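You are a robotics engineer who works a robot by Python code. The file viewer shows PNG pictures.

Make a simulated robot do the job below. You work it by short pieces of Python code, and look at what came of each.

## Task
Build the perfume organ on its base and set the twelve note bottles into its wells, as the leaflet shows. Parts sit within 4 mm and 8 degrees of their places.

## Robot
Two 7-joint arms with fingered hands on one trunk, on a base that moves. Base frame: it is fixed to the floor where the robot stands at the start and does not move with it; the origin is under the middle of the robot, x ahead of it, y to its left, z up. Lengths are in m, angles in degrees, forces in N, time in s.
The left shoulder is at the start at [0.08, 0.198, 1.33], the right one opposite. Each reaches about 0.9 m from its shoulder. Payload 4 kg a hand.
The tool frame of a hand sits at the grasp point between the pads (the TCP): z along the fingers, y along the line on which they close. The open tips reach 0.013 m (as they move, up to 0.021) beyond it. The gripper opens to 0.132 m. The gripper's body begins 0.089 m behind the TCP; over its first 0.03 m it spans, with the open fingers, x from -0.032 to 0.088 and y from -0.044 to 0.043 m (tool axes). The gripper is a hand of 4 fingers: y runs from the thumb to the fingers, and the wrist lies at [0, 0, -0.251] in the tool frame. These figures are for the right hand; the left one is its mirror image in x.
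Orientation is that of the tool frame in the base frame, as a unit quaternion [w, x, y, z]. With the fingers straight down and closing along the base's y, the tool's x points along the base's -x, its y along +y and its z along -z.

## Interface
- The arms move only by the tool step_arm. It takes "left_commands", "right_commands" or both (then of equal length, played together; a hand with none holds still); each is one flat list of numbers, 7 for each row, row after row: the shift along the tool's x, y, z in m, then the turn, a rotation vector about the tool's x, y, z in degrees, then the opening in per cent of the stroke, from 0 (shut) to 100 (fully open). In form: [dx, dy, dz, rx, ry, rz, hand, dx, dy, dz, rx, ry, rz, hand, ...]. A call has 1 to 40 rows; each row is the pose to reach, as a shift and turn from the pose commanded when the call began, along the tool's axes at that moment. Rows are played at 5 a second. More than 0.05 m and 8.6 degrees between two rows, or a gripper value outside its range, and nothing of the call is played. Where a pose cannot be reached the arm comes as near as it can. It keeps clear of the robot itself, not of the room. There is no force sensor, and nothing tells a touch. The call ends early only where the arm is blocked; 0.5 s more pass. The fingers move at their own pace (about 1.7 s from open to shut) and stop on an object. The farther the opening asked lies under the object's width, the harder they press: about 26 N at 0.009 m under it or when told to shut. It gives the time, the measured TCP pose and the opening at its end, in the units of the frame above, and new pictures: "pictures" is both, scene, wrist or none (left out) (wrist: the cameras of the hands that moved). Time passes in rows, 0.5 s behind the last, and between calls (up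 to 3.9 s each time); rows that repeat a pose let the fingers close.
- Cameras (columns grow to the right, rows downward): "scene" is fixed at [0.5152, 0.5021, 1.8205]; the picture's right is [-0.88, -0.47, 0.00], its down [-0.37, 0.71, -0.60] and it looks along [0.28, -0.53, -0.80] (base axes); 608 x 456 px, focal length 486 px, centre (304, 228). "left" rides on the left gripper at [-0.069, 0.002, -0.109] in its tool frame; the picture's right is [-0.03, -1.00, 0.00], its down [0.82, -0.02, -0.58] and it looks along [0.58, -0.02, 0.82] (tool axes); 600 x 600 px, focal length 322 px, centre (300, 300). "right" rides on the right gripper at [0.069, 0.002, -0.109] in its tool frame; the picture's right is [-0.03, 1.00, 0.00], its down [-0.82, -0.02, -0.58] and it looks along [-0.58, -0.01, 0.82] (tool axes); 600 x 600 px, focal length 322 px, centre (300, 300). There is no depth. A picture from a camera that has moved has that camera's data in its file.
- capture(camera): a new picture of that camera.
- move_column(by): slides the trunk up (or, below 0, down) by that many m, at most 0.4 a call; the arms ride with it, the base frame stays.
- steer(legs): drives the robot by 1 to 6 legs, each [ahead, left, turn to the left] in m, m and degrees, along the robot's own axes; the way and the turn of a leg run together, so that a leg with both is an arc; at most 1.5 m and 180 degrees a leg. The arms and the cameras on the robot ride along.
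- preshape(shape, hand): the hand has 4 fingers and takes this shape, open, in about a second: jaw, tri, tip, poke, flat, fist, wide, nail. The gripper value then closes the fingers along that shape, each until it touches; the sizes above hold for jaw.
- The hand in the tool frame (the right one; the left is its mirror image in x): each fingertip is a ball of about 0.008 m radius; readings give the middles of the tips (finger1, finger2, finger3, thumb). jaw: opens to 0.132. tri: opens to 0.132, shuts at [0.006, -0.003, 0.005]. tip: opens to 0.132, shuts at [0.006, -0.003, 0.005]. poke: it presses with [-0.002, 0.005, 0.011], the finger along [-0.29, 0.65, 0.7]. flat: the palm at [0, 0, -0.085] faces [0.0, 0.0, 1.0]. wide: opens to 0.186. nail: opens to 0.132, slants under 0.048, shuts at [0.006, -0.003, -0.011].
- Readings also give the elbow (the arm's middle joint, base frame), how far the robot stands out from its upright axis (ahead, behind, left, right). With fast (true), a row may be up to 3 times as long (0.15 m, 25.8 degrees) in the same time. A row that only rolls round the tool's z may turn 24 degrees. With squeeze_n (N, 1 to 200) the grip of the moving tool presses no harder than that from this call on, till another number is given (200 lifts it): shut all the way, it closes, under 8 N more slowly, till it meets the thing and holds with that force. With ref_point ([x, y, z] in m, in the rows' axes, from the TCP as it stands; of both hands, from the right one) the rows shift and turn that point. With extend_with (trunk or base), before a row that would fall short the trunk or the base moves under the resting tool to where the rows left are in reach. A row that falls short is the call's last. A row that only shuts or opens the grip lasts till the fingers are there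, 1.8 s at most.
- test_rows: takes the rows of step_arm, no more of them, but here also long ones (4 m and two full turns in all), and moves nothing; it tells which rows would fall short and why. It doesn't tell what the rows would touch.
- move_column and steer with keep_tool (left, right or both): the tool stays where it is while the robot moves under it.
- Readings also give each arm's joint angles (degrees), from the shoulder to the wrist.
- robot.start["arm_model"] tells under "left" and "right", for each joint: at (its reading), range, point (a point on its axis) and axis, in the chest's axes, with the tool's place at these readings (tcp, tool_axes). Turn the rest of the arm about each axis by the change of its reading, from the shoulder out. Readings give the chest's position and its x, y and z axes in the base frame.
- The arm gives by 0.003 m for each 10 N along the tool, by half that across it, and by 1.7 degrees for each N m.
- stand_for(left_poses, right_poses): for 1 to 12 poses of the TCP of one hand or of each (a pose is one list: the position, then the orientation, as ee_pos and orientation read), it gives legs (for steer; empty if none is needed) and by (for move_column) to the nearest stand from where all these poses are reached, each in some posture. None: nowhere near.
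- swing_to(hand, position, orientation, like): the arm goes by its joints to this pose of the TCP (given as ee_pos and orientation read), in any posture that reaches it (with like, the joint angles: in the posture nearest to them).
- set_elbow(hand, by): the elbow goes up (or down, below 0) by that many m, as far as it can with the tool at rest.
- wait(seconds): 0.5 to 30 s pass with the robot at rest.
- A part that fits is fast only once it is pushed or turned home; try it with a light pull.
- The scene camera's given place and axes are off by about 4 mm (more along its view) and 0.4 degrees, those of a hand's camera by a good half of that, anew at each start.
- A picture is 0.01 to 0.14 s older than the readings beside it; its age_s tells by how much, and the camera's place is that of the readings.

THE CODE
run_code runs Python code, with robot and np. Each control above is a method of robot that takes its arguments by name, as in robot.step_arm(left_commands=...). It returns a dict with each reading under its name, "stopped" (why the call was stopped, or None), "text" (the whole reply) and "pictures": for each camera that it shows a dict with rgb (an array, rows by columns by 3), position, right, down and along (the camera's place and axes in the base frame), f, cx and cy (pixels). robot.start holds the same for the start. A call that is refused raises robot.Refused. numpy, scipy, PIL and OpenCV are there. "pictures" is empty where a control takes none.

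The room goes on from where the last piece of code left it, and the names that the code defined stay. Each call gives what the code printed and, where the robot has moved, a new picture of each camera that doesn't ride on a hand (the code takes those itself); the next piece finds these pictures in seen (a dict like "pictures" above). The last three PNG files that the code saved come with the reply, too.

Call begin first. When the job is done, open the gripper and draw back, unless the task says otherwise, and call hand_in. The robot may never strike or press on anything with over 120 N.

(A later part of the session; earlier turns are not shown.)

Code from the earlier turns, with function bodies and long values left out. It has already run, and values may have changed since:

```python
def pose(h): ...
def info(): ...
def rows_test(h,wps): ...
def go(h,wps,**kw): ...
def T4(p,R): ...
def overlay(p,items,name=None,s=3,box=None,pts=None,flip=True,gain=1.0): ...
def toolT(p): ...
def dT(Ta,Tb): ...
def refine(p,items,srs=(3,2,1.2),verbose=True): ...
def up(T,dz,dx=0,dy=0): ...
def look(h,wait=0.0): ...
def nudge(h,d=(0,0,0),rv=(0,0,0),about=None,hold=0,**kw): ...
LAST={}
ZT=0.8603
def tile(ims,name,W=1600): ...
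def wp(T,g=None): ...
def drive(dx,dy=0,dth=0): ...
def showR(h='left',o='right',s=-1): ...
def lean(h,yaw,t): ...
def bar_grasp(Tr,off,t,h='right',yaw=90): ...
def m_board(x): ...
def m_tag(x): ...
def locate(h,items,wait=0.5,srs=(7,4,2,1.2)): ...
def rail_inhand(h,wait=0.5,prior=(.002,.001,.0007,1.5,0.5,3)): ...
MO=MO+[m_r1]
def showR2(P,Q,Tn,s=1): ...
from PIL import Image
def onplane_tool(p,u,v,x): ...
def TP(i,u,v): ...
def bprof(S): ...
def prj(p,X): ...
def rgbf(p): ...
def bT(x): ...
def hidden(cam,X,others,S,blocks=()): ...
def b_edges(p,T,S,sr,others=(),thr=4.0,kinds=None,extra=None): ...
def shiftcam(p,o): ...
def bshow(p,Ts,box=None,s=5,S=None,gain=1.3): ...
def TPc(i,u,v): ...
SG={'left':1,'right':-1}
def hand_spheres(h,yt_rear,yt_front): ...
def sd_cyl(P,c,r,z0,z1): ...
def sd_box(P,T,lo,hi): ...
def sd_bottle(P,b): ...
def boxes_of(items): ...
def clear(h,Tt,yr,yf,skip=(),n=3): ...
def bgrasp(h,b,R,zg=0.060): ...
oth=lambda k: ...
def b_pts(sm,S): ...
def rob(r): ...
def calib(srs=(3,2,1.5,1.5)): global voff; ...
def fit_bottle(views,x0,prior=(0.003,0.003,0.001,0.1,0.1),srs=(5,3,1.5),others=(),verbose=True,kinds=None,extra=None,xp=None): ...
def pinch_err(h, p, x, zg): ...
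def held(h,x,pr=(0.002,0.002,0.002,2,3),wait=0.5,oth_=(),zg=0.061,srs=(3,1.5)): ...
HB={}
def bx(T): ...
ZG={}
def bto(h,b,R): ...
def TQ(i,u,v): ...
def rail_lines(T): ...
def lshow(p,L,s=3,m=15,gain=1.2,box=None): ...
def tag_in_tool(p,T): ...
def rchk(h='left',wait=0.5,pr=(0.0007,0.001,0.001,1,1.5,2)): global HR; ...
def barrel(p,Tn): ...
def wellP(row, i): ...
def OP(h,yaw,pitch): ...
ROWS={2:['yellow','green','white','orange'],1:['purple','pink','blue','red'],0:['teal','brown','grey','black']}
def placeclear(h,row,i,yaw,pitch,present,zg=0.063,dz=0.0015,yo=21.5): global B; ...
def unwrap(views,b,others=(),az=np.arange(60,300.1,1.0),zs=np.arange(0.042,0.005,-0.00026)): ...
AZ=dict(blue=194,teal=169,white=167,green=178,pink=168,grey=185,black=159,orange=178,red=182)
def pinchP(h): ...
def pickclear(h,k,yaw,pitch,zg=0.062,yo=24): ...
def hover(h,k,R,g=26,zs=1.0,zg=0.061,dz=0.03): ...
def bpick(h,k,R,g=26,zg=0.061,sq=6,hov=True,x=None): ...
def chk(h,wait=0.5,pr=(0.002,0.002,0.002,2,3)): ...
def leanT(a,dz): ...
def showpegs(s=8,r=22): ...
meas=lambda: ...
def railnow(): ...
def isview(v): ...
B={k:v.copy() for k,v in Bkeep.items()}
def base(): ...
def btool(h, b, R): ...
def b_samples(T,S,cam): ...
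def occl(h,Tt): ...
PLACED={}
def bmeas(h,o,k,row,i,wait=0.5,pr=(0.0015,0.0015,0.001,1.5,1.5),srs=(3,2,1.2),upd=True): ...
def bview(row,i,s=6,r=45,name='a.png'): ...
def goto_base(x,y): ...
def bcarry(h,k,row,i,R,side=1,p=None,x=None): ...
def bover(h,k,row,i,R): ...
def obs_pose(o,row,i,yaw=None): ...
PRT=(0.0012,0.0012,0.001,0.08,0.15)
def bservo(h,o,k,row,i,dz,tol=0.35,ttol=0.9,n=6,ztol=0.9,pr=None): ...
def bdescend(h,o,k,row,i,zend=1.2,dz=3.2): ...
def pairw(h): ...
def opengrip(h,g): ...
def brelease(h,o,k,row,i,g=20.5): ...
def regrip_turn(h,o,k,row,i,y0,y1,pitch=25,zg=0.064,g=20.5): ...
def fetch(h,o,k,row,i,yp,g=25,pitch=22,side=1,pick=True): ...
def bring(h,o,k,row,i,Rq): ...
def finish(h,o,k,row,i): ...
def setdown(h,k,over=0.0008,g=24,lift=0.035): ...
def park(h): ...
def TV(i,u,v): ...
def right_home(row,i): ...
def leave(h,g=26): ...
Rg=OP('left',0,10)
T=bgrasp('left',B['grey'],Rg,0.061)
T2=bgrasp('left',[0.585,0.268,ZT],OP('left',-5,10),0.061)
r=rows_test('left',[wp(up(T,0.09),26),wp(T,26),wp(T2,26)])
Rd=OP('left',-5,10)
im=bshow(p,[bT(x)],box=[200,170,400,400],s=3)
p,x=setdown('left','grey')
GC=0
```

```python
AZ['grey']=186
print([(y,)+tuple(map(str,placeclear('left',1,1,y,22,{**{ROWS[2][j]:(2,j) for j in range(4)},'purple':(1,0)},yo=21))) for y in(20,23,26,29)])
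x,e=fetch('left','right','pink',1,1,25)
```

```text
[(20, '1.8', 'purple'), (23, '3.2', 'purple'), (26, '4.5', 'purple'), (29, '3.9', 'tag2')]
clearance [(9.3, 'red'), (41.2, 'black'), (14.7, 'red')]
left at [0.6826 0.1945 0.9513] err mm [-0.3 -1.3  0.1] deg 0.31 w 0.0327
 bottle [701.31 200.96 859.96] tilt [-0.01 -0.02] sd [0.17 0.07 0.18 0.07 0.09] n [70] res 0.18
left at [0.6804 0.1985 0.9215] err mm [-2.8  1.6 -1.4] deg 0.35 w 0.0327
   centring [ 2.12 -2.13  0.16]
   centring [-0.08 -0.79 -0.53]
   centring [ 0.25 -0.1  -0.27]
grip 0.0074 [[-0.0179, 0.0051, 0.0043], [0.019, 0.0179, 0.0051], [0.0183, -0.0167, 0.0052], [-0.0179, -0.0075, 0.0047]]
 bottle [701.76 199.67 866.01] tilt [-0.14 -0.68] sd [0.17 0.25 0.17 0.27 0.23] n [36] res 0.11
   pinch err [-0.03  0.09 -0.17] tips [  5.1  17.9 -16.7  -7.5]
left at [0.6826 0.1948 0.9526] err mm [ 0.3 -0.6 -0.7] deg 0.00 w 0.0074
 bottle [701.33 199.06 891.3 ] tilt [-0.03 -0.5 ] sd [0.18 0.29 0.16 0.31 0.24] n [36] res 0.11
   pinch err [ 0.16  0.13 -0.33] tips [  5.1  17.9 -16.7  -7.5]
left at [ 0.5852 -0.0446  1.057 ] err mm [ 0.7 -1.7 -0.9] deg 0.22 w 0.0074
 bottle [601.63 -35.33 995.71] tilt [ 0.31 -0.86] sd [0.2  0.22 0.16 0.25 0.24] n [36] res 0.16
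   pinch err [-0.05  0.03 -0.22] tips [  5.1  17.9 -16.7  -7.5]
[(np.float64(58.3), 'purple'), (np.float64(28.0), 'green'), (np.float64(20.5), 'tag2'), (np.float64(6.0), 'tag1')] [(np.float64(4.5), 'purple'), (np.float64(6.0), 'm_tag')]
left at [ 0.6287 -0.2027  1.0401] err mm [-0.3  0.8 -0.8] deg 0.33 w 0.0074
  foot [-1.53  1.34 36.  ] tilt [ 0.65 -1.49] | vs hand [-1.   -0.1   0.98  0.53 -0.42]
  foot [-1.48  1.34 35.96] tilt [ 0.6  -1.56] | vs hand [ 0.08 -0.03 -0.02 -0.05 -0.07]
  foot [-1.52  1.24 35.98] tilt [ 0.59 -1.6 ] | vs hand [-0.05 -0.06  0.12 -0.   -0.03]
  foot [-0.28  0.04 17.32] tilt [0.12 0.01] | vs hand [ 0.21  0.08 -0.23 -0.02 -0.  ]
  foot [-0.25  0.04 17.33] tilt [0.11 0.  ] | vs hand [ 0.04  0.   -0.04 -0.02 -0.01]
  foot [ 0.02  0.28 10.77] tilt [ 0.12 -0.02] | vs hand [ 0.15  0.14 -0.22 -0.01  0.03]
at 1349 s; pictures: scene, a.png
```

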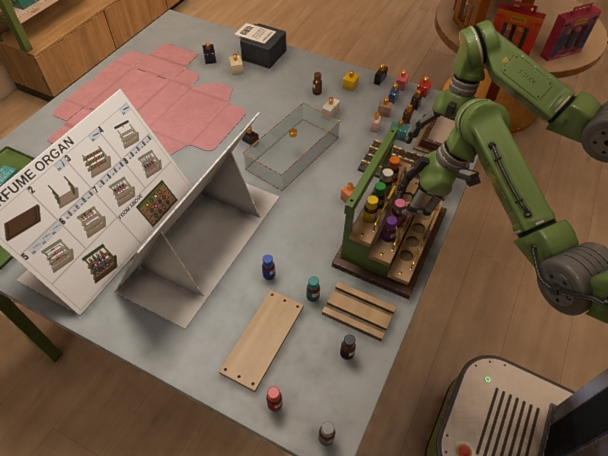

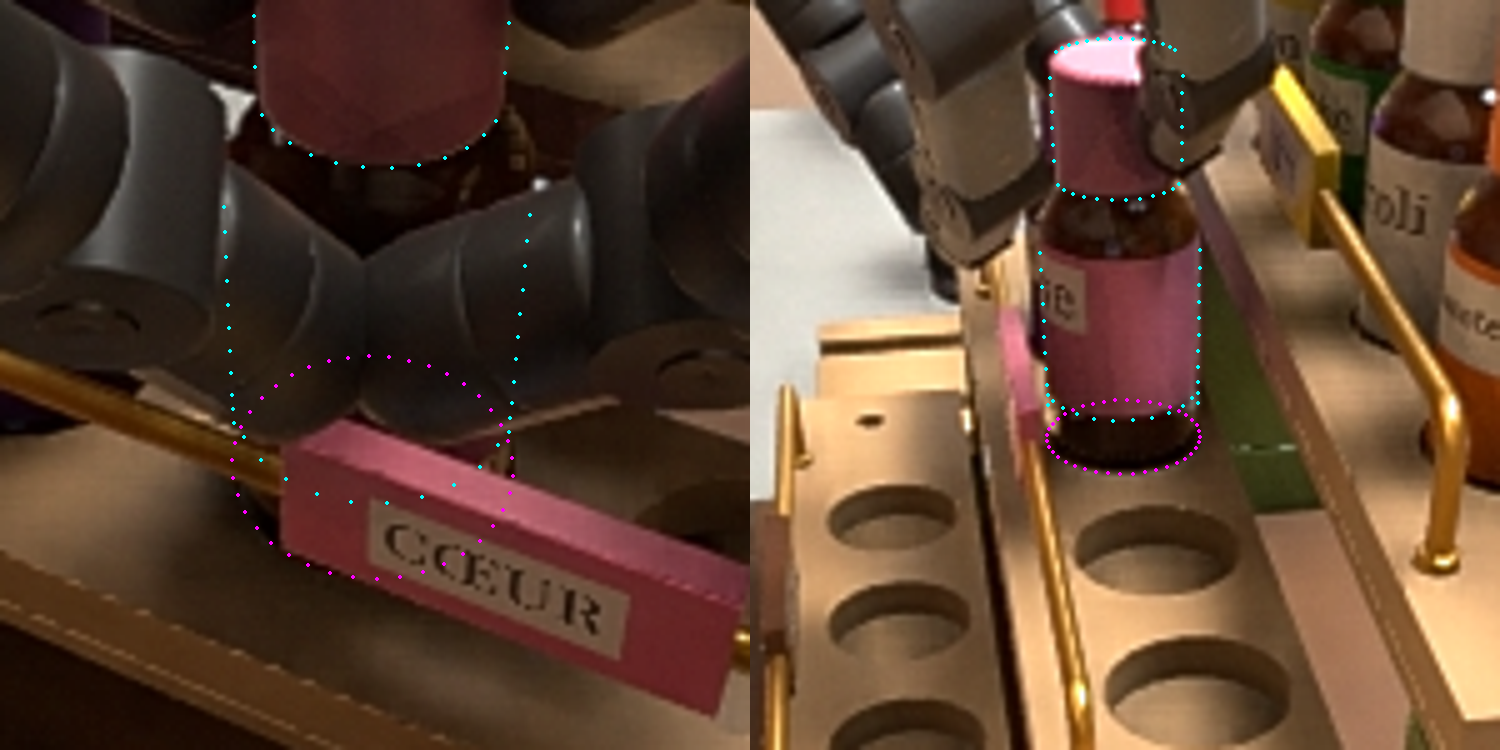

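```python
finish('left','right','pink',1,1)
```

```text
foot [-0.26  0.36  7.29] tilt [0.15 0.36] | vs hand [-0.47 -0.12  0.17  0.03  0.36]
  foot [0.52 0.02 4.97] tilt [0.07 0.18] | vs hand [ 0.25 -0.01  0.04  0.01 -0.22]
  foot [-0.27 -0.37  1.02] tilt [-0.06  0.64] | vs hand [-0.09 -0.11 -0.32 -0.17  0.47]
True
grip 0.0267 [[-0.0179, 0.0216, 0.0049], [0.0174, 0.0218, 0.006], [0.018, -0.0214, 0.0053], [-0.0186, -0.0217, 0.0052]]
 bottle [ 647.26 -195.61  944.94] tilt [-0.24  0.15] sd [0.18 0.14 0.12 0.18 0.25] n [53, 32] res 0.21
SEATED pink [ 0.21 -0.01  0.1 ] tilt [-0.24  0.15]
at 1361 s; pictures: scene, c.png, a.png
```

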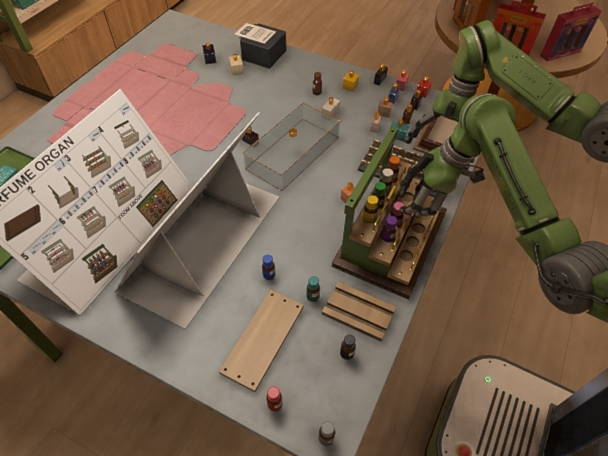

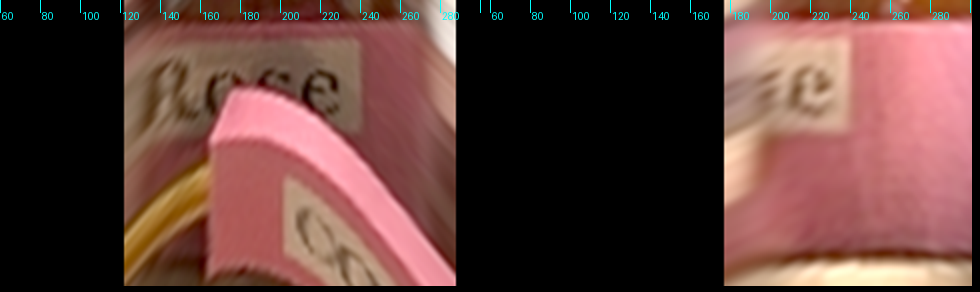

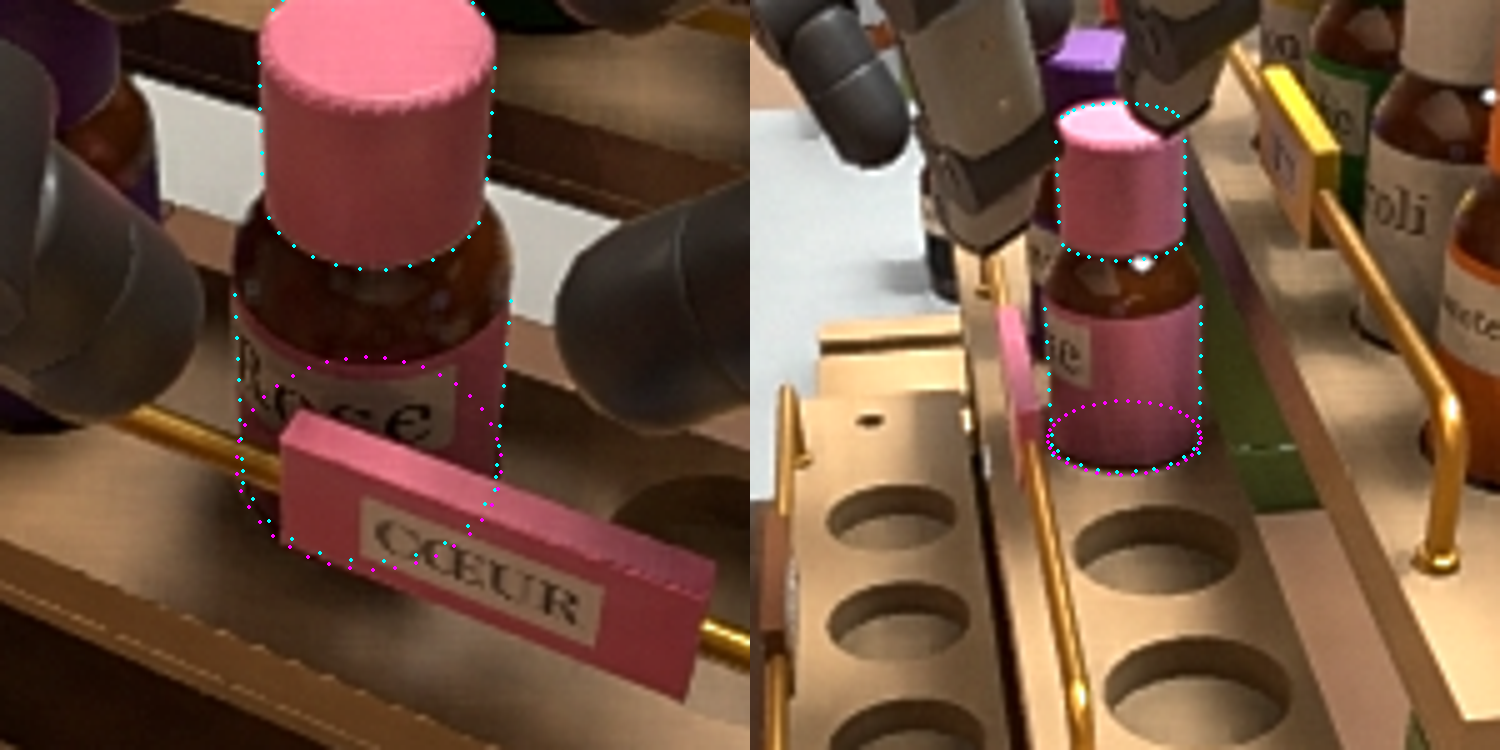

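```python
leave('left')
go('left',[((0.61,-0.03,1.05),OP('left',5,18),26),((0.66,0.05,1.02),OP('left',-10,22),26)])
pr_,Rr_=pose('right'); print(clear('right',T4(pr_+[0.075,0,0],Rr_),74,74))
drive(0.07,0)
Rg=OP('left',-10,22); T=bgrasp('left',B['blue'],Rg,0.061); print(clear('left',T,25,25,['blue']))
r=rows_test('left',[wp(up(T,0.08),26),wp(T,26)]); print(r[:200]); assert r.startswith('every')
p,x=bpick('left','blue',Rg)
Rd=OP('left',-23,22)
go('left',[wp(bto('left',[0.86,0.014,ZT+0.035],Rg),GC),wp(bto('left',[0.82,0.11,ZT+0.035],Rd),GC),wp(bto('left',[0.715,0.17,ZT+0.035],Rd),GC),wp(bto('left',[0.715,0.17,ZT+0.007],Rd),GC)],step=0.02)
p,x=chk('left'); p,x=setdown('left','blue')
unwrap([p],x).save('a.png'); info()
```

```text
left at [ 0.5924 -0.2058  1.0558] err mm [ 0.9  1.5 -0.8] deg 0.00 w 0.0334
left at [0.6587 0.0496 1.0206] err mm [-1.3 -0.4  0.6] deg 0.43 w 0.0334
[(np.float64(48.8), 'shelf'), (np.float64(52.1), 'header'), (np.float64(60.5), 'm_panel')]
base [0.1648, -0.1667, -0.6]
[(np.float64(28.8), 'rholder'), (np.float64(39.5), 'table'), (np.float64(44.5), 'teal')]
every row is in reach
clearance [(28.8, 'rholder'), (39.5, 'table'), (32.0, 'rholder')]
left at [0.8426 0.0195 0.9498] err mm [0.8 2.  0.6] deg 0.25 w 0.0334
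 bottle [861.97  14.16 860.27] tilt [0.05 0.03] sd [0.16 0.06 0.17 0.07 0.09] n [70] res 0.16
left at [0.8441 0.0157 0.9213] err mm [ 0.4 -1.7  0.1] deg 0.25 w 0.0334
   centring [-0.08 -0.04 -2.7 ]
   centring [-0.22  0.52  0.26]
   centring [-0.74 -0.31  0.08]
   centring [-0.24 -0.23  0.01]
grip 0.0058 [[-0.0178, 0.0058, 0.0044], [0.0185, 0.0149, 0.0051], [0.0176, -0.0189, 0.0061], [-0.0182, -0.0049, 0.0039]]
 bottle [861.07  14.98 867.36] tilt [-0.82 -0.55] sd [0.18 0.32 0.15 0.34 0.22] n [33] res 0.14
   pinch err [-0.3   2.03  0.51] tips [  5.8  14.9 -18.9  -4.9]
left at [0.699  0.177  0.9271] err mm [ 1.1 -0.3  0.9] deg 0.61 w 0.0058
 bottle [718.45 171.55 868.1 ] tilt [-0.73 -0.69] sd [0.2  0.29 0.15 0.32 0.23] n [34] res 0.12
   pinch err [0.38 1.93 0.24] tips [  5.8  14.9 -18.9  -4.9]
grip 0.0317 [[-0.0181, 0.0236, 0.0058], [0.0176, 0.0239, 0.0045], [0.0181, -0.0236, 0.0064], [-0.0184, -0.0229, 0.005]]
 bottle [717.12 173.08 858.83] tilt [0.03 0.02] sd [0.13 0.07 0.11 0.07 0.09] n [70] res 0.23
   released; pinch err [0.69 1.1  0.7 ]
 bottle [715.86 172.73 860.87] tilt [0.04 0.03] sd [0.15 0.08 0.18 0.07 0.09] n [70] res 0.18
left [0.6987 0.1785 0.9534] z [ 0.3512 -0.1508 -0.9241] y [-0.3969 -0.9178 -0.0011] w 0.0317 q [27.7, -3.9, 32.9, 78.2, 160.2, 112.7, 5.4] elb [0.3413, 0.077, 1.1332]
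right [ 0.6987 -0.4054  1.0191] z [ 0.0251  0.2099 -0.9774] y [-0.9944  0.1054 -0.0029] w 0.1301 q [11.2, -4.9, 66.5, 45.2, 140.9, 136.9, -53.8] elb [0.3918, -0.3958, 1.212]
base [0.1648, -0.1667, -0.6] chest [0.1712, -0.1666, 1.4277] t 1389.3 [0.618, 0.275, 0.441, 0.353]
at 1389 s; pictures: scene, a.png
```

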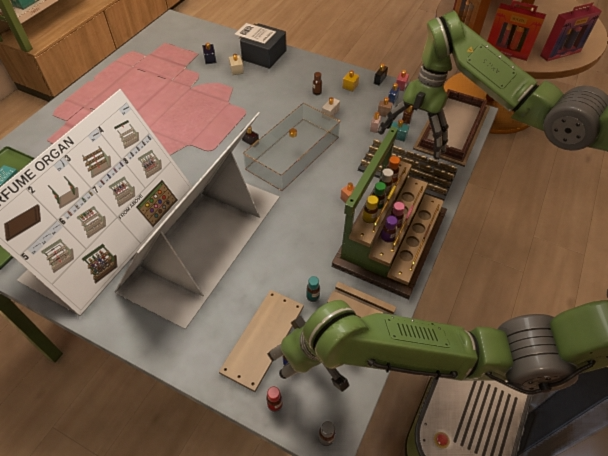

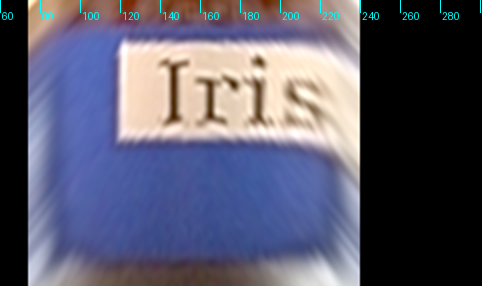

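```python
AZ['blue']=180
def brelease(h,o,k,row,i,g=20.5):
    yo=(HB[h]@np.array([0,0,ZG[h],1]))[1]; R=pose(h)[1]
    opengrip(h,g)
    if abs(yo)>0.0008: print('   pinch was off centre by',round(yo*1000,1)); nudge(h,tuple(R.apply([0,yo*0.8,0])))
    f=R.apply([-SG[h],0,0]); f[2]=0; f/=np.linalg.norm(f)
    nudge(h,(0,0,0.006),step=0.003); nudge(h,tuple(f*0.006+[0,0,0.014]),step=0.006)
    P=refine(look(h,0.5),MO,srs=(3,2,1.2),verbose=False); Q=refine(look(o),MO,srs=(3,2,1.2),verbose=False)
    w=wellP(row,i); x=fit_bottle([P,Q],np.r_[w,0,0],prior=(0.001,0.001,0.003,3,3),srs=(5,2.5,1.2),others=[B[j] for j in PLACED if j!=k],extra=occl(h,toolT(P)))
    print('SEATED',k,((x[:3]-w)*1000).round(2),'tilt',x[3:].round(2)); LAST.update(P=P,Q=Q,x=x)
    B[k]=np.r_[w,0,0]; PLACED[k]=x
    W=Image.new('RGB',(980,292)); W.paste(unwrap([P],x),(0,0)); W.paste(unwrap([Q],x),(490,0)); W.save('c.png')
    return x
go('left',[((0.70,0.17,1.0),OP('left',-10,22),26)])
drive(-0.068,0)
x,e=fetch('left','right','blue',1,2,25)
```

```text
left at [0.7009 0.1689 0.9992] err mm [ 0.9 -1.1 -0.8] deg 0.31 w 0.0346
base [0.0989, -0.1662, -0.4]
clearance [(35.3, 'red'), (41.5, 'table'), (41.5, 'table')]
left at [0.6988 0.1666 0.9522] err mm [-0.1  1.3  1. ] deg 0.18 w 0.0338
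 bottle [716.09 174.72 859.76] tilt [0.02 0.06] sd [0.15 0.08 0.17 0.07 0.09] n [70] res 0.19
left at [0.7002 0.1658 0.9217] err mm [ 1.1 -1.5 -0.9] deg 0.11 w 0.0338
   centring [-0.09 -1.72 -1.09]
   centring [ 0.12  0.05 -0.26]
grip 0.0053 [[-0.0179, 0.0072, 0.0046], [0.0179, 0.0181, 0.0052], [0.0183, -0.016, 0.0056], [-0.0181, -0.005, 0.004]]
 bottle [716.78 173.97 866.31] tilt [ 0.77 -0.48] sd [0.18 0.2  0.15 0.22 0.22] n [37] res 0.13
   pinch err [-0.63 -0.54  0.34] tips [  7.2  18.1 -16.   -5. ]
left at [0.6998 0.1635 0.9515] err mm [ 1.2 -1.1 -0.3] deg 0.00 w 0.0053
 bottle [716.36 173.44 892.32] tilt [ 0.69 -0.58] sd [0.17 0.2  0.15 0.22 0.22] n [37] res 0.16
   pinch err [-0.64 -0.56  0.33] tips [  7.2  18.1 -16.   -5. ]
left at [ 0.5853 -0.0433  1.0554] err mm [-1.1 -0.1 -2. ] deg 0.11 w 0.0053
 bottle [601.7  -36.41 995.27] tilt [ 0.6  -0.56] sd [0.17 0.2  0.16 0.23 0.22] n [36] res 0.13
   pinch err [-0.8  -0.66  0.29] tips [  7.2  18.1 -16.   -5. ]
right at [ 0.6281 -0.4279  1.021 ] err mm [-0.2  0.6  1.2] deg 0.16 w 0.1301
[(np.float64(57.5), 'pink'), (np.float64(27.1), 'white'), (np.float64(22.9), 'orange'), (np.float64(5.9), 'pink')] [(np.float64(4.1), 'pink'), (np.float64(7.8), 'bar2')]
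left at [ 0.6327 -0.2466  1.038 ] err mm [ 1.8  1.2 -2.4] deg 0.11 w 0.0053
  foot [ 0.13  1.33 34.45] tilt [ 1.37 -1.39] | vs hand [-0.81 -0.35  1.13  0.48 -0.94]
  foot [ 0.14  1.27 34.58] tilt [ 1.41 -1.57] | vs hand [-0.03 -0.01  0.1   0.04 -0.18]
  foot [ 0.16  1.24 34.6 ] tilt [ 1.4  -1.56] | vs hand [ 0.02 -0.03  0.02 -0.01  0.01]
  foot [ 0.09  0.42 17.58] tilt [ 0.21 -0.59] | vs hand [ 0.24  0.08 -0.08  0.   -0.07]
  foot [ 0.05  0.38 17.64] tilt [ 0.21 -0.65] | vs hand [ 0.03 -0.03  0.03 -0.   -0.05]
  foot [-0.49 -0.47 11.08] tilt [ 0.02 -0.1 ] | vs hand [ 0.19  0.1  -0.22  0.01  0.06]
  foot [0.53 0.08 9.85] tilt [ 0.04 -0.12] | vs hand [ 0.01  0.02 -0.02  0.02  0.  ]
  foot [-0.15  0.36 10.83] tilt [-0.02 -0.02] | vs hand [-0.05  0.02  0.01  0.01  0.04]
  foot [-0.28 -0.31 10.63] tilt [0.04 0.02] | vs hand [ 0.01  0.06 -0.11  0.03  0.09]
  foot [-0.11  0.4  10.69] tilt [0.08 0.09] | vs hand [-0.1   0.01  0.04  0.02  0.07]
  foot [-0.08 -0.25  9.57] tilt [0.08 0.04] | vs hand [ 0.18  0.01 -0.06  0.   -0.04]
at 1424 s; pictures: scene, a.png
```

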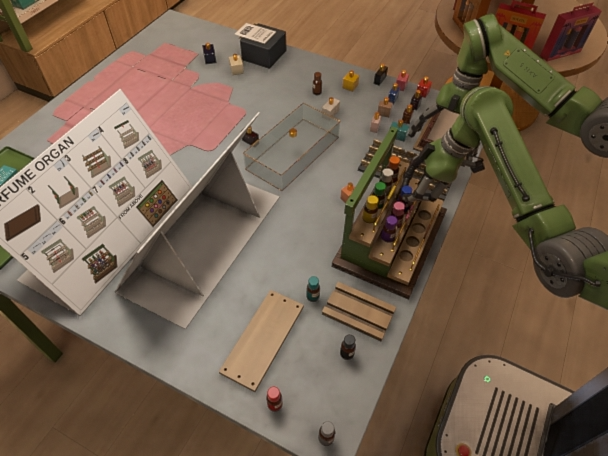

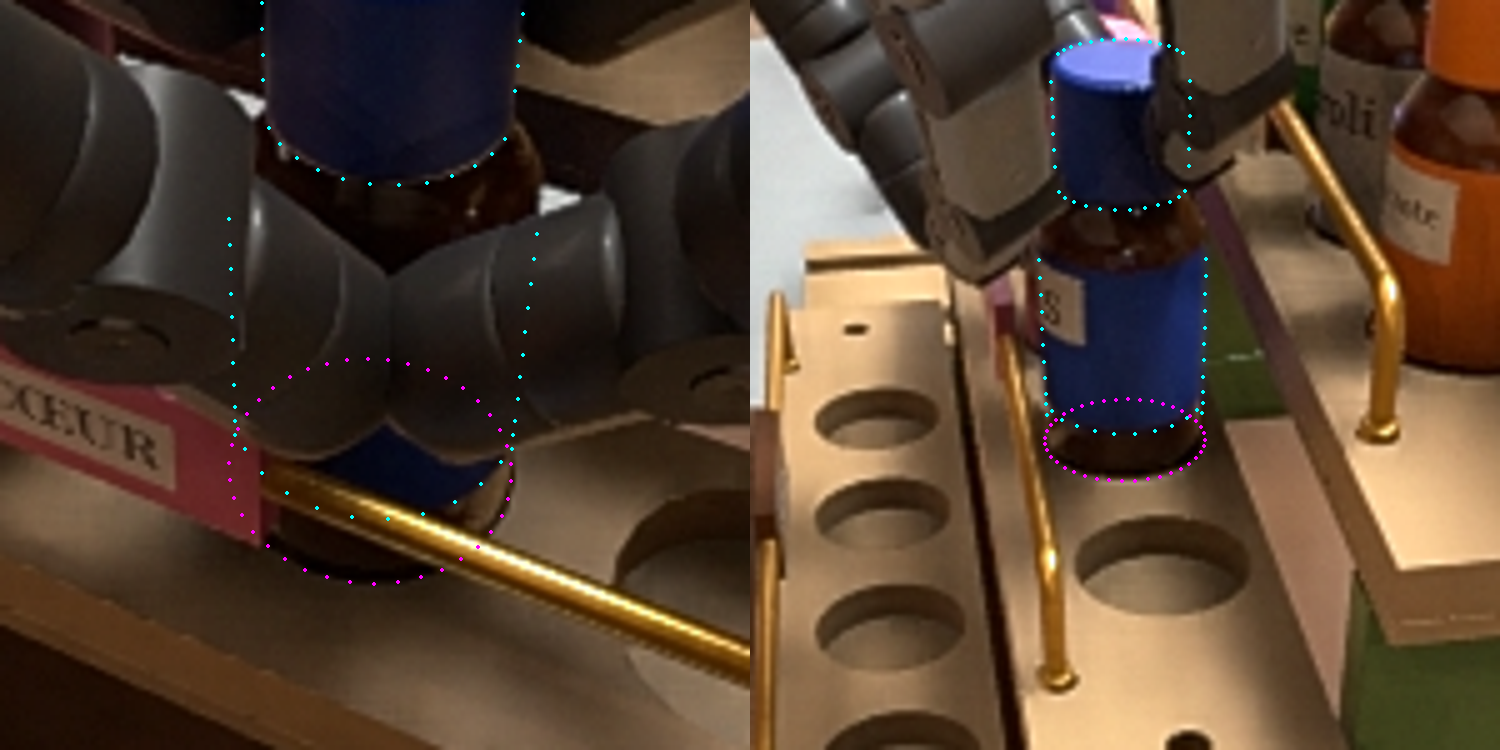

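```python
finish('left','right','blue',1,2)
```

```text
foot [-0.21 -0.26  6.6 ] tilt [0.1  0.02] | vs hand [-0.09 -0.05  0.1   0.04 -0.04]
  foot [-0.16 -0.18  3.66] tilt [0.15 0.09] | vs hand [ 0.01  0.1  -0.02  0.05  0.05]
  foot [0.48 0.   1.92] tilt [0.17 1.07] | vs hand [-1.49 -0.29  0.33 -0.    1.  ]
True
grip 0.0276 [[-0.0179, 0.0217, 0.0046], [0.0182, 0.022, 0.0051], [0.0178, -0.0215, 0.0053], [-0.0182, -0.0212, 0.0046]]
 bottle [ 648.85 -239.09  945.07] tilt [-0.42  0.04] sd [0.16 0.17 0.11 0.2  0.23] n [51, 34] res 0.26
SEATED blue [0.73 0.5  0.23] tilt [-0.42  0.04]
at 1432 s; pictures: scene, c.png, a.png
```

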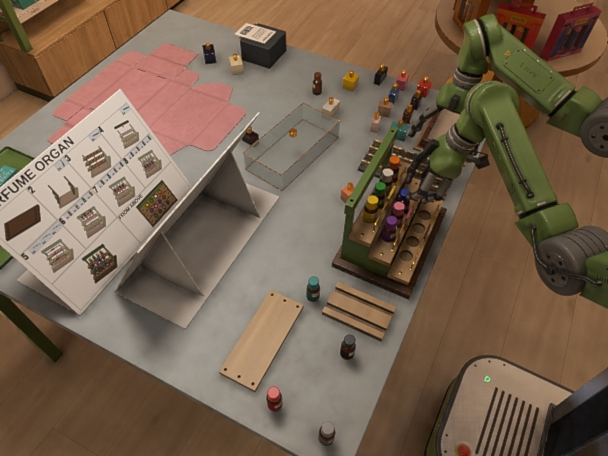

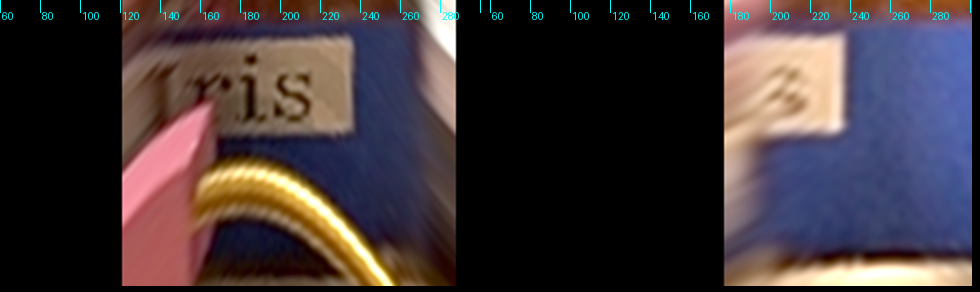

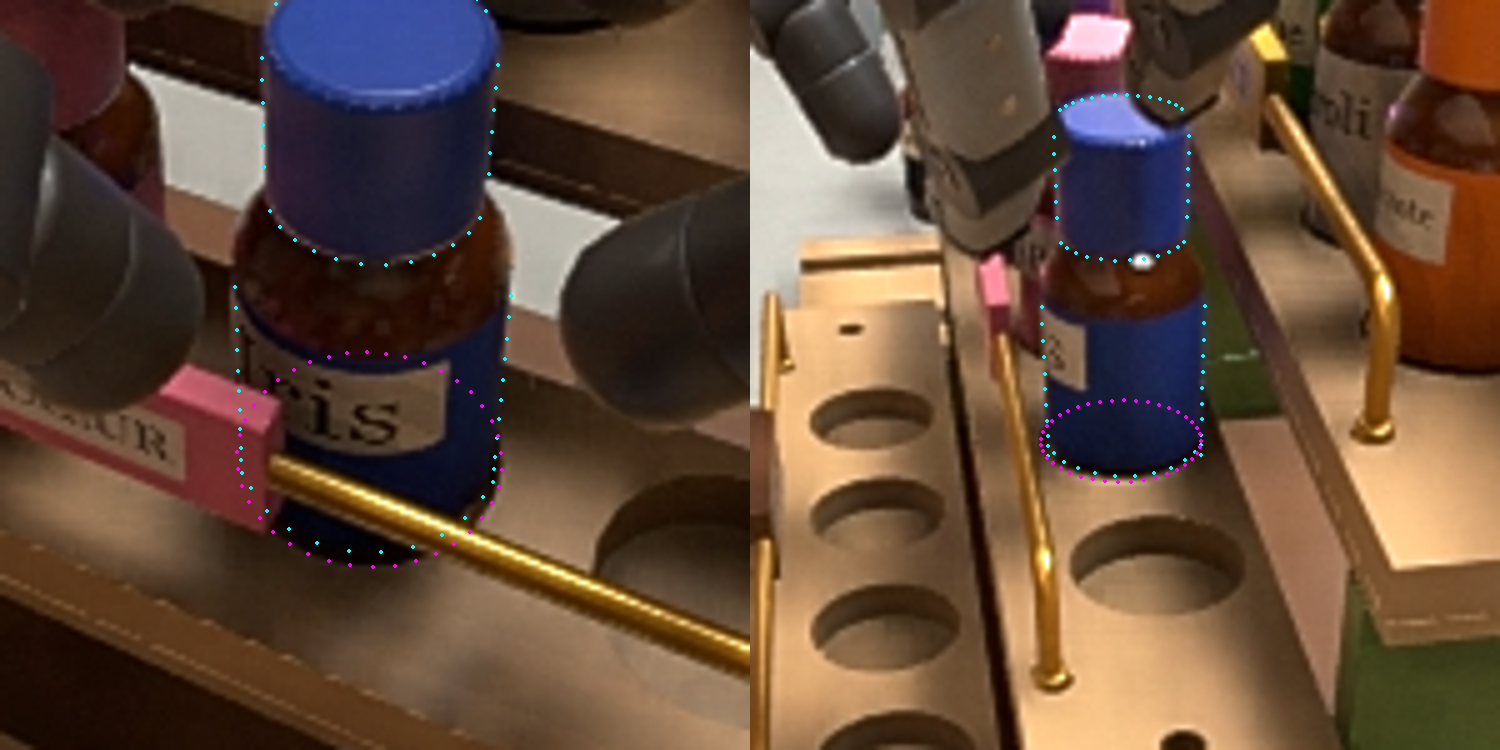

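```python
leave('left')
go('left',[((0.61,-0.03,1.05),OP('left',15,22),26)])
AZ['red']=180
x,e=fetch('left','right','red',1,3,25)
```

```text
left at [ 0.5924 -0.2509  1.0572] err mm [-0.7 -1.4  1.1] deg 0.41 w 0.0347
left at [ 0.6086 -0.0281  1.0499] err mm [-1.4  1.9 -0.1] deg 0.47 w 0.0351
clearance [(37.3, 'grey'), (41.5, 'table'), (38.2, 'grey')]
left at [0.6863 0.2533 0.9508] err mm [ 2.9 -0.8 -0.4] deg 0.49 w 0.0334
 bottle [700.52 261.85 860.02] tilt [-0.03  0.05] sd [0.14 0.07 0.17 0.07 0.09] n [70] res 0.16
left at [0.6854 0.2553 0.9225] err mm [ 1.9  0.9 -0.4] deg 0.25 w 0.0334
   centring [-0.52 -1.81 -2.87]
   centring [ 0.14  0.07 -0.55]
grip 0.006 [[-0.0174, 0.0068, 0.0042], [0.018, 0.0167, 0.0046], [0.0174, -0.0174, 0.0055], [-0.0177, -0.0059, 0.005]]
 bottle [702.06 262.71 866.27] tilt [-0.23 -0.52] sd [0.17 0.2  0.15 0.22 0.21] n [37] res 0.12
   pinch err [-0.39  0.61 -0.13] tips [  6.8  16.7 -17.4  -5.9]
left at [0.6837 0.2536 0.9527] err mm [-0.1 -0.1  2. ] deg 0.00 w 0.006
 bottle [701.11 263.23 890.75] tilt [-0.28 -0.54] sd [0.17 0.2  0.15 0.22 0.22] n [37] res 0.16
   pinch err [-0.4   0.61 -0.12] tips [  6.8  16.7 -17.4  -5.9]
left at [ 0.5895 -0.0454  1.0582] err mm [ 2.2 -2.4  0.3] deg 0.56 w 0.0061
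 bottle [606.79 -35.7  997.93] tilt [-0.44 -0.66] sd [0.19 0.26 0.15 0.28 0.22] n [36] res 0.15
   pinch err [-0.4   0.66 -0.26] tips [  6.8  16.7 -17.4  -5.9]
right at [ 0.6279 -0.475   1.0161] err mm [-1.4 -2.5 -3.7] deg 0.16 w 0.1301
[(np.float64(57.9), 'blue'), (np.float64(27.2), 'orange'), (np.float64(24.7), 'bar2'), (np.float64(6.0), 'blue')] [(np.float64(4.2), 'blue'), (np.float64(7.9), 'bar2')]
left at [ 0.6299 -0.2915  1.0403] err mm [-1.9  0.1 -0.6] deg 0.22 w 0.0061
  foot [-2.32 -0.21 35.44] tilt [ 0.18 -2.25] | vs hand [-0.45 -0.55  1.57  0.28 -1.76]
  foot [-2.46 -0.11 35.5 ] tilt [ 0.17 -2.25] | vs hand [-0.08 -0.06  0.05 -0.   -0.01]
  foot [-2.47 -0.14 35.54] tilt [ 0.17 -2.23] | vs hand [-0.03  0.01  0.02  0.    0.02]
  foot [-0.76  0.34 16.46] tilt [ 0.3  -0.14] | vs hand [-0.27 -0.    0.26  0.05 -0.02]
  foot [-0.77  0.4  16.46] tilt [ 0.36 -0.18] | vs hand [ 0.02  0.02  0.02  0.05 -0.04]
  foot [ 0.1  -0.82 11.24] tilt [ 0.42 -0.27] | vs hand [ 0.26 -0.21  0.28  0.05 -0.06]
  foot [ 0.14 -0.01 11.17] tilt [ 0.39 -0.11] | vs hand [-0.58  0.04  0.09  0.04  0.14]
at 1463 s; pictures: scene, a.png
```

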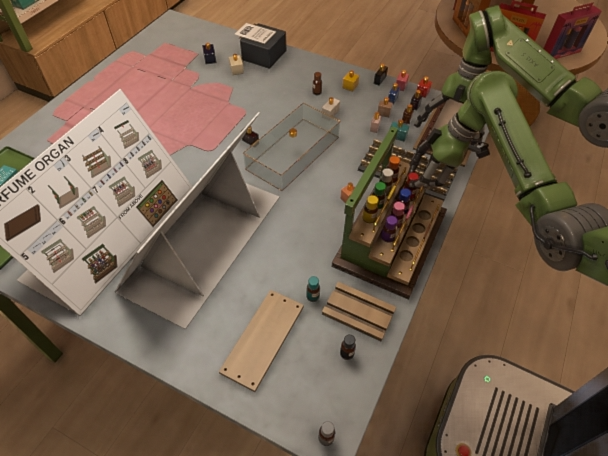

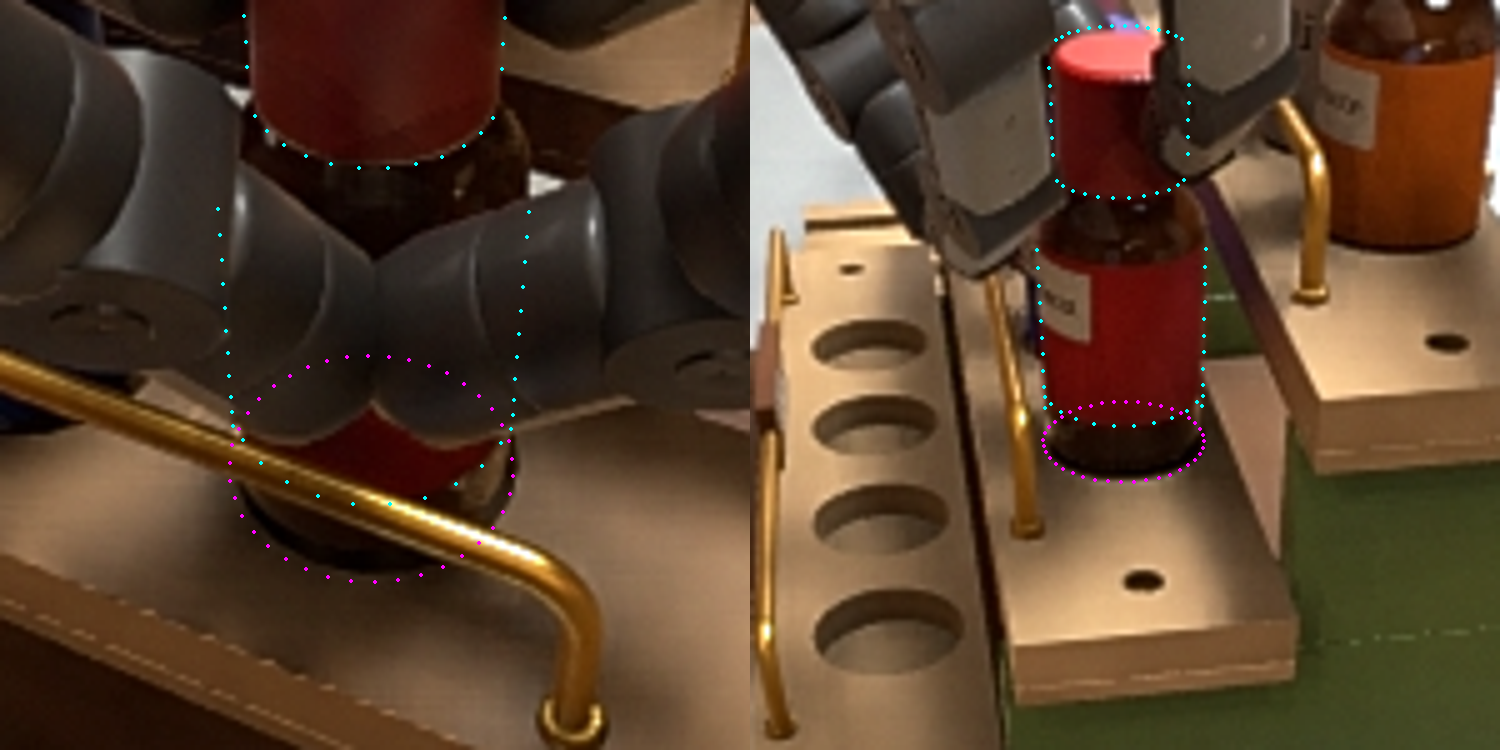

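```python
P0=look('left',0.5)
P1=refine(P0,MO,srs=(6,4,3,2,1.2)); P2=refine(P1,[MO[4]],srs=(2,1.5,1.0))
print(dT(toolT(P1),toolT(LAST['P'])),dT(toolT(P2),toolT(LAST['P'])))
a=overlay(LAST['P'],[MO[4],MO[3]],None,3,[130,120,470,330],gain=1.6); b=overlay(P2,[MO[4],MO[3]],None,3,[130,120,470,330],gain=1.6)
tile([a,b],'a.png')
```

```text
n 973 med|r| 0.34 in<0.5: 0.68 x [0.]
  cam shift [-1.37  0.51 -0.99] [ 0.    0.02 -0.02]
n 290 med|r| 0.24 in<0.5: 0.83 x [0.]
  cam shift [ 0.15 -0.08 -0.24] [-0.01 -0.   -0.01]
(array([-1.02,  0.11,  0.18]), array([ 0.05,  0.02, -0.11])) (array([-0.86, -0.01, -0.06]), array([ 0.04,  0.01, -0.13]))
at 1463 s; pictures: scene, a.png
```

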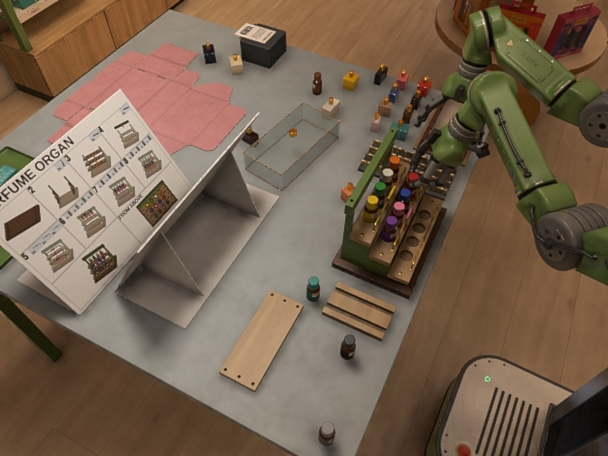

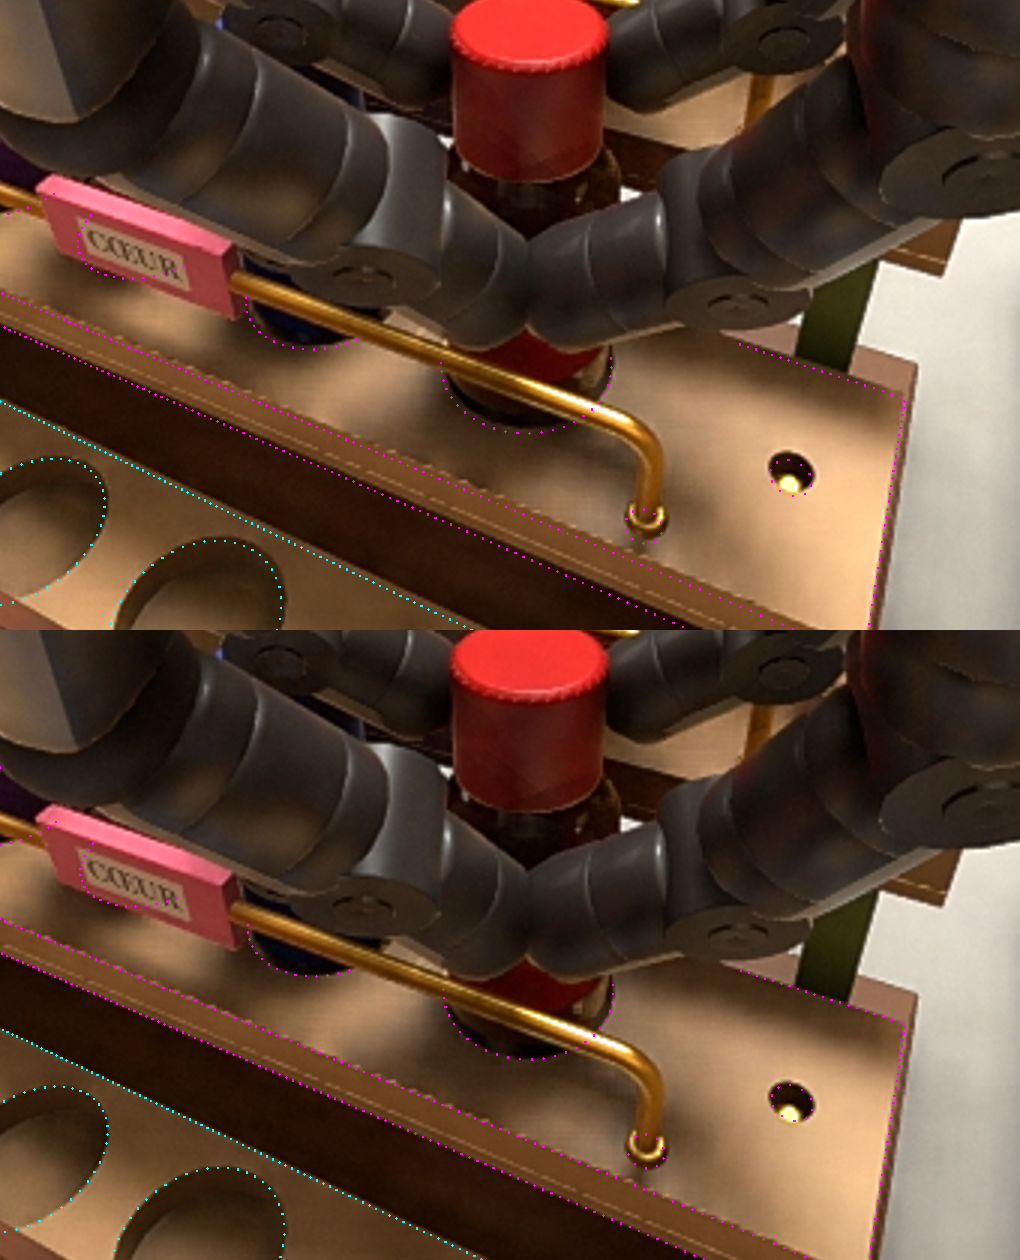

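```python
def loc(h,row,wait=0.0):
    P=refine(look(h,wait),MO,srs=(6,4,3,2,1.2),verbose=False); return refine(P,[MO[3+row]],srs=(2,1.5,1.0),verbose=False)
def bmeas(h,o,k,row,i,wait=0.5,pr=(0.0015,0.0015,0.001,1.5,1.5),srs=None,upd=True):
    P=loc(h,row,wait); Q=loc(o,row)
    Tt=toolT(P); x0=bx(Tt@HB[h]); x=fit_bottle([P,Q],x0,prior=pr,srs=(2.5,1.5,1.2),others=[B[j] for j in PLACED if j!=k],extra=occl(h,Tt),verbose=False)
    if upd: HB[h]=np.linalg.inv(Tt)@bT(x)
    e=(x[:3]-wellP(row,i))*1000; LAST['P']=P; LAST['Q']=Q; LAST['x']=x
    print('  foot',e.round(2),'tilt',x[3:].round(2),'| vs hand',((x-x0)*[1e3,1e3,1e3,1,1]).round(2))
    return x,e
x,e=bmeas('left','right','red',1,3,pr=PRT)
x,e=bservo('left','right','red',1,3,0.0105)
bview(1,3,s=5,r=75)
```

```text
foot [-0.09  0.22 10.73] tilt [ 0.46 -0.13] | vs hand [ 0.62  0.23 -0.39  0.03 -0.03]
  foot [-0.05  0.25 10.67] tilt [ 0.47 -0.15] | vs hand [ 0.04  0.03 -0.05  0.02 -0.01]
at 1464 s; pictures: scene, a.png
```

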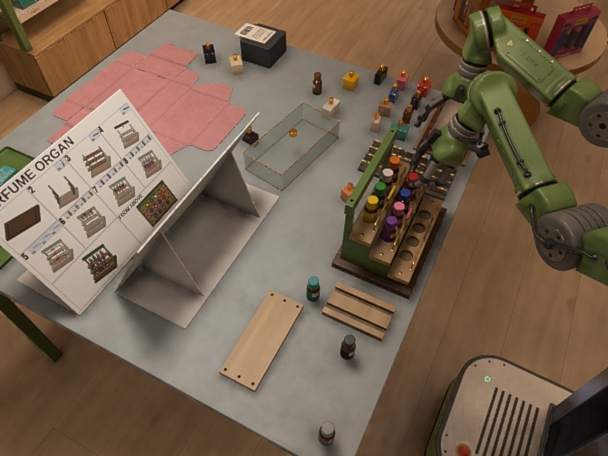

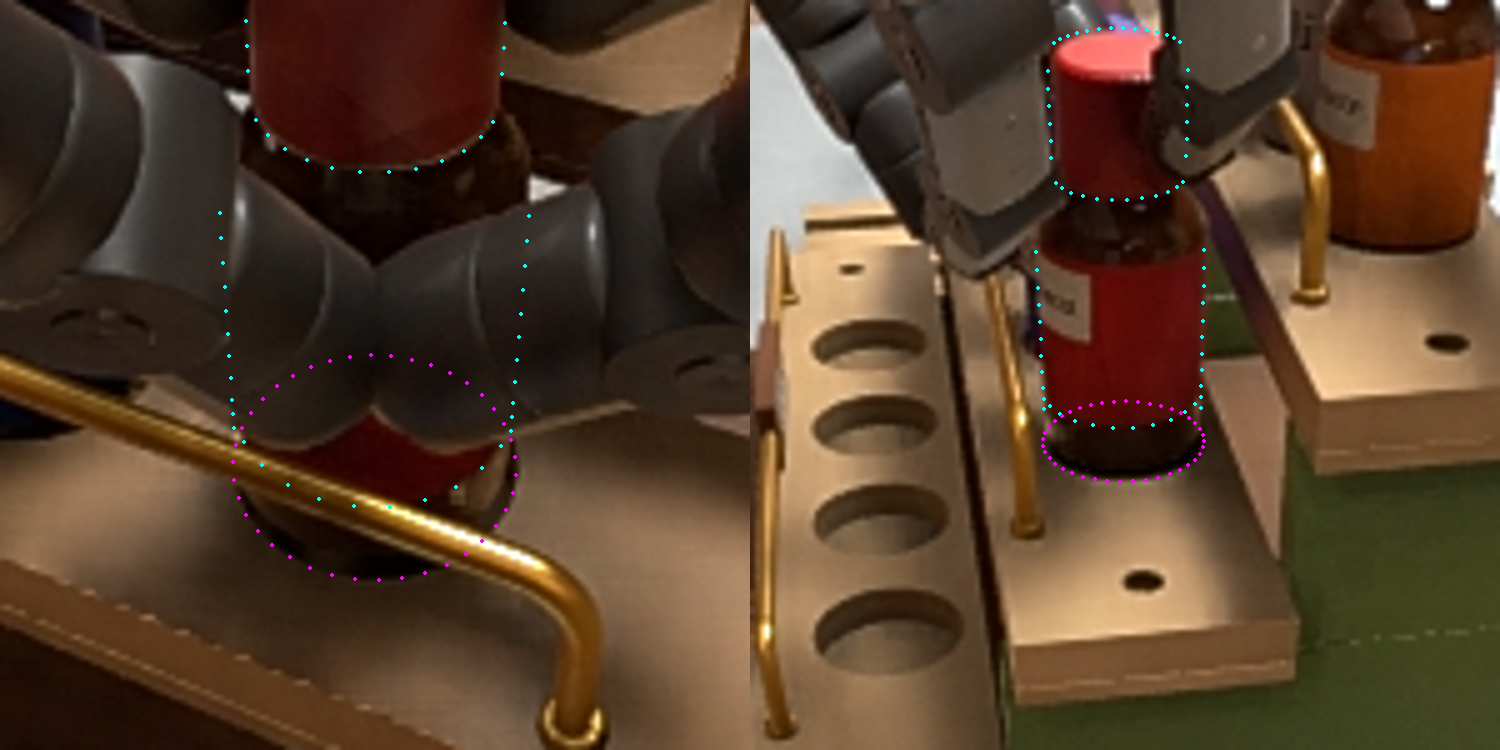

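```python
def brelease(h,o,k,row,i,g=20.5):
    yo=(HB[h]@np.array([0,0,ZG[h],1]))[1]; R=pose(h)[1]
    opengrip(h,g)
    if abs(yo)>0.0008: print('   pinch was off centre by',round(yo*1000,1)); nudge(h,tuple(R.apply([0,yo*0.8,0])))
    f=R.apply([-SG[h],0,0]); f[2]=0; f/=np.linalg.norm(f)
    nudge(h,(0,0,0.006),step=0.003); nudge(h,tuple(f*0.006+[0,0,0.014]),step=0.006)
    P=loc(h,row,0.5); Q=loc(o,row)
    w=wellP(row,i); x=fit_bottle([P,Q],np.r_[w,0,0],prior=(0.001,0.001,0.003,3,3),srs=(5,2.5,1.2),others=[B[j] for j in PLACED if j!=k],extra=occl(h,toolT(P)))
    print('SEATED',k,((x[:3]-w)*1000).round(2),'tilt',x[3:].round(2)); LAST.update(P=P,Q=Q,x=x)
    B[k]=np.r_[w,0,0]; PLACED[k]=x
    W=Image.new('RGB',(980,292)); W.paste(unwrap([P],x),(0,0)); W.paste(unwrap([Q],x),(490,0)); W.save('c.png')
    return x
finish('left','right','red',1,3)
```

```text
foot [-0.05  0.48  6.97] tilt [0.45 0.17] | vs hand [-0.09  0.31 -0.55  0.03  0.35]
  foot [0.34 0.49 3.52] tilt [0.56 0.23] | vs hand [ 0.27  0.14 -0.16  0.13  0.09]
  foot [0.44 0.54 0.7 ] tilt [0.68 0.97] | vs hand [-0.21  0.19 -0.35  0.07  0.64]
True
grip 0.0285 [[-0.0183, 0.0211, 0.0045], [0.0183, 0.0217, 0.0049], [0.0177, -0.0215, 0.0047], [-0.0178, -0.0216, 0.0046]]
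 bottle [ 649.75 -283.67  945.04] tilt [-0.25  0.28] sd [0.18 0.14 0.12 0.18 0.26] n [54, 34] res 0.33
SEATED red [ 0.56 -0.1   0.21] tilt [-0.25  0.28]
at 1472 s; pictures: scene, c.png, a.png
```

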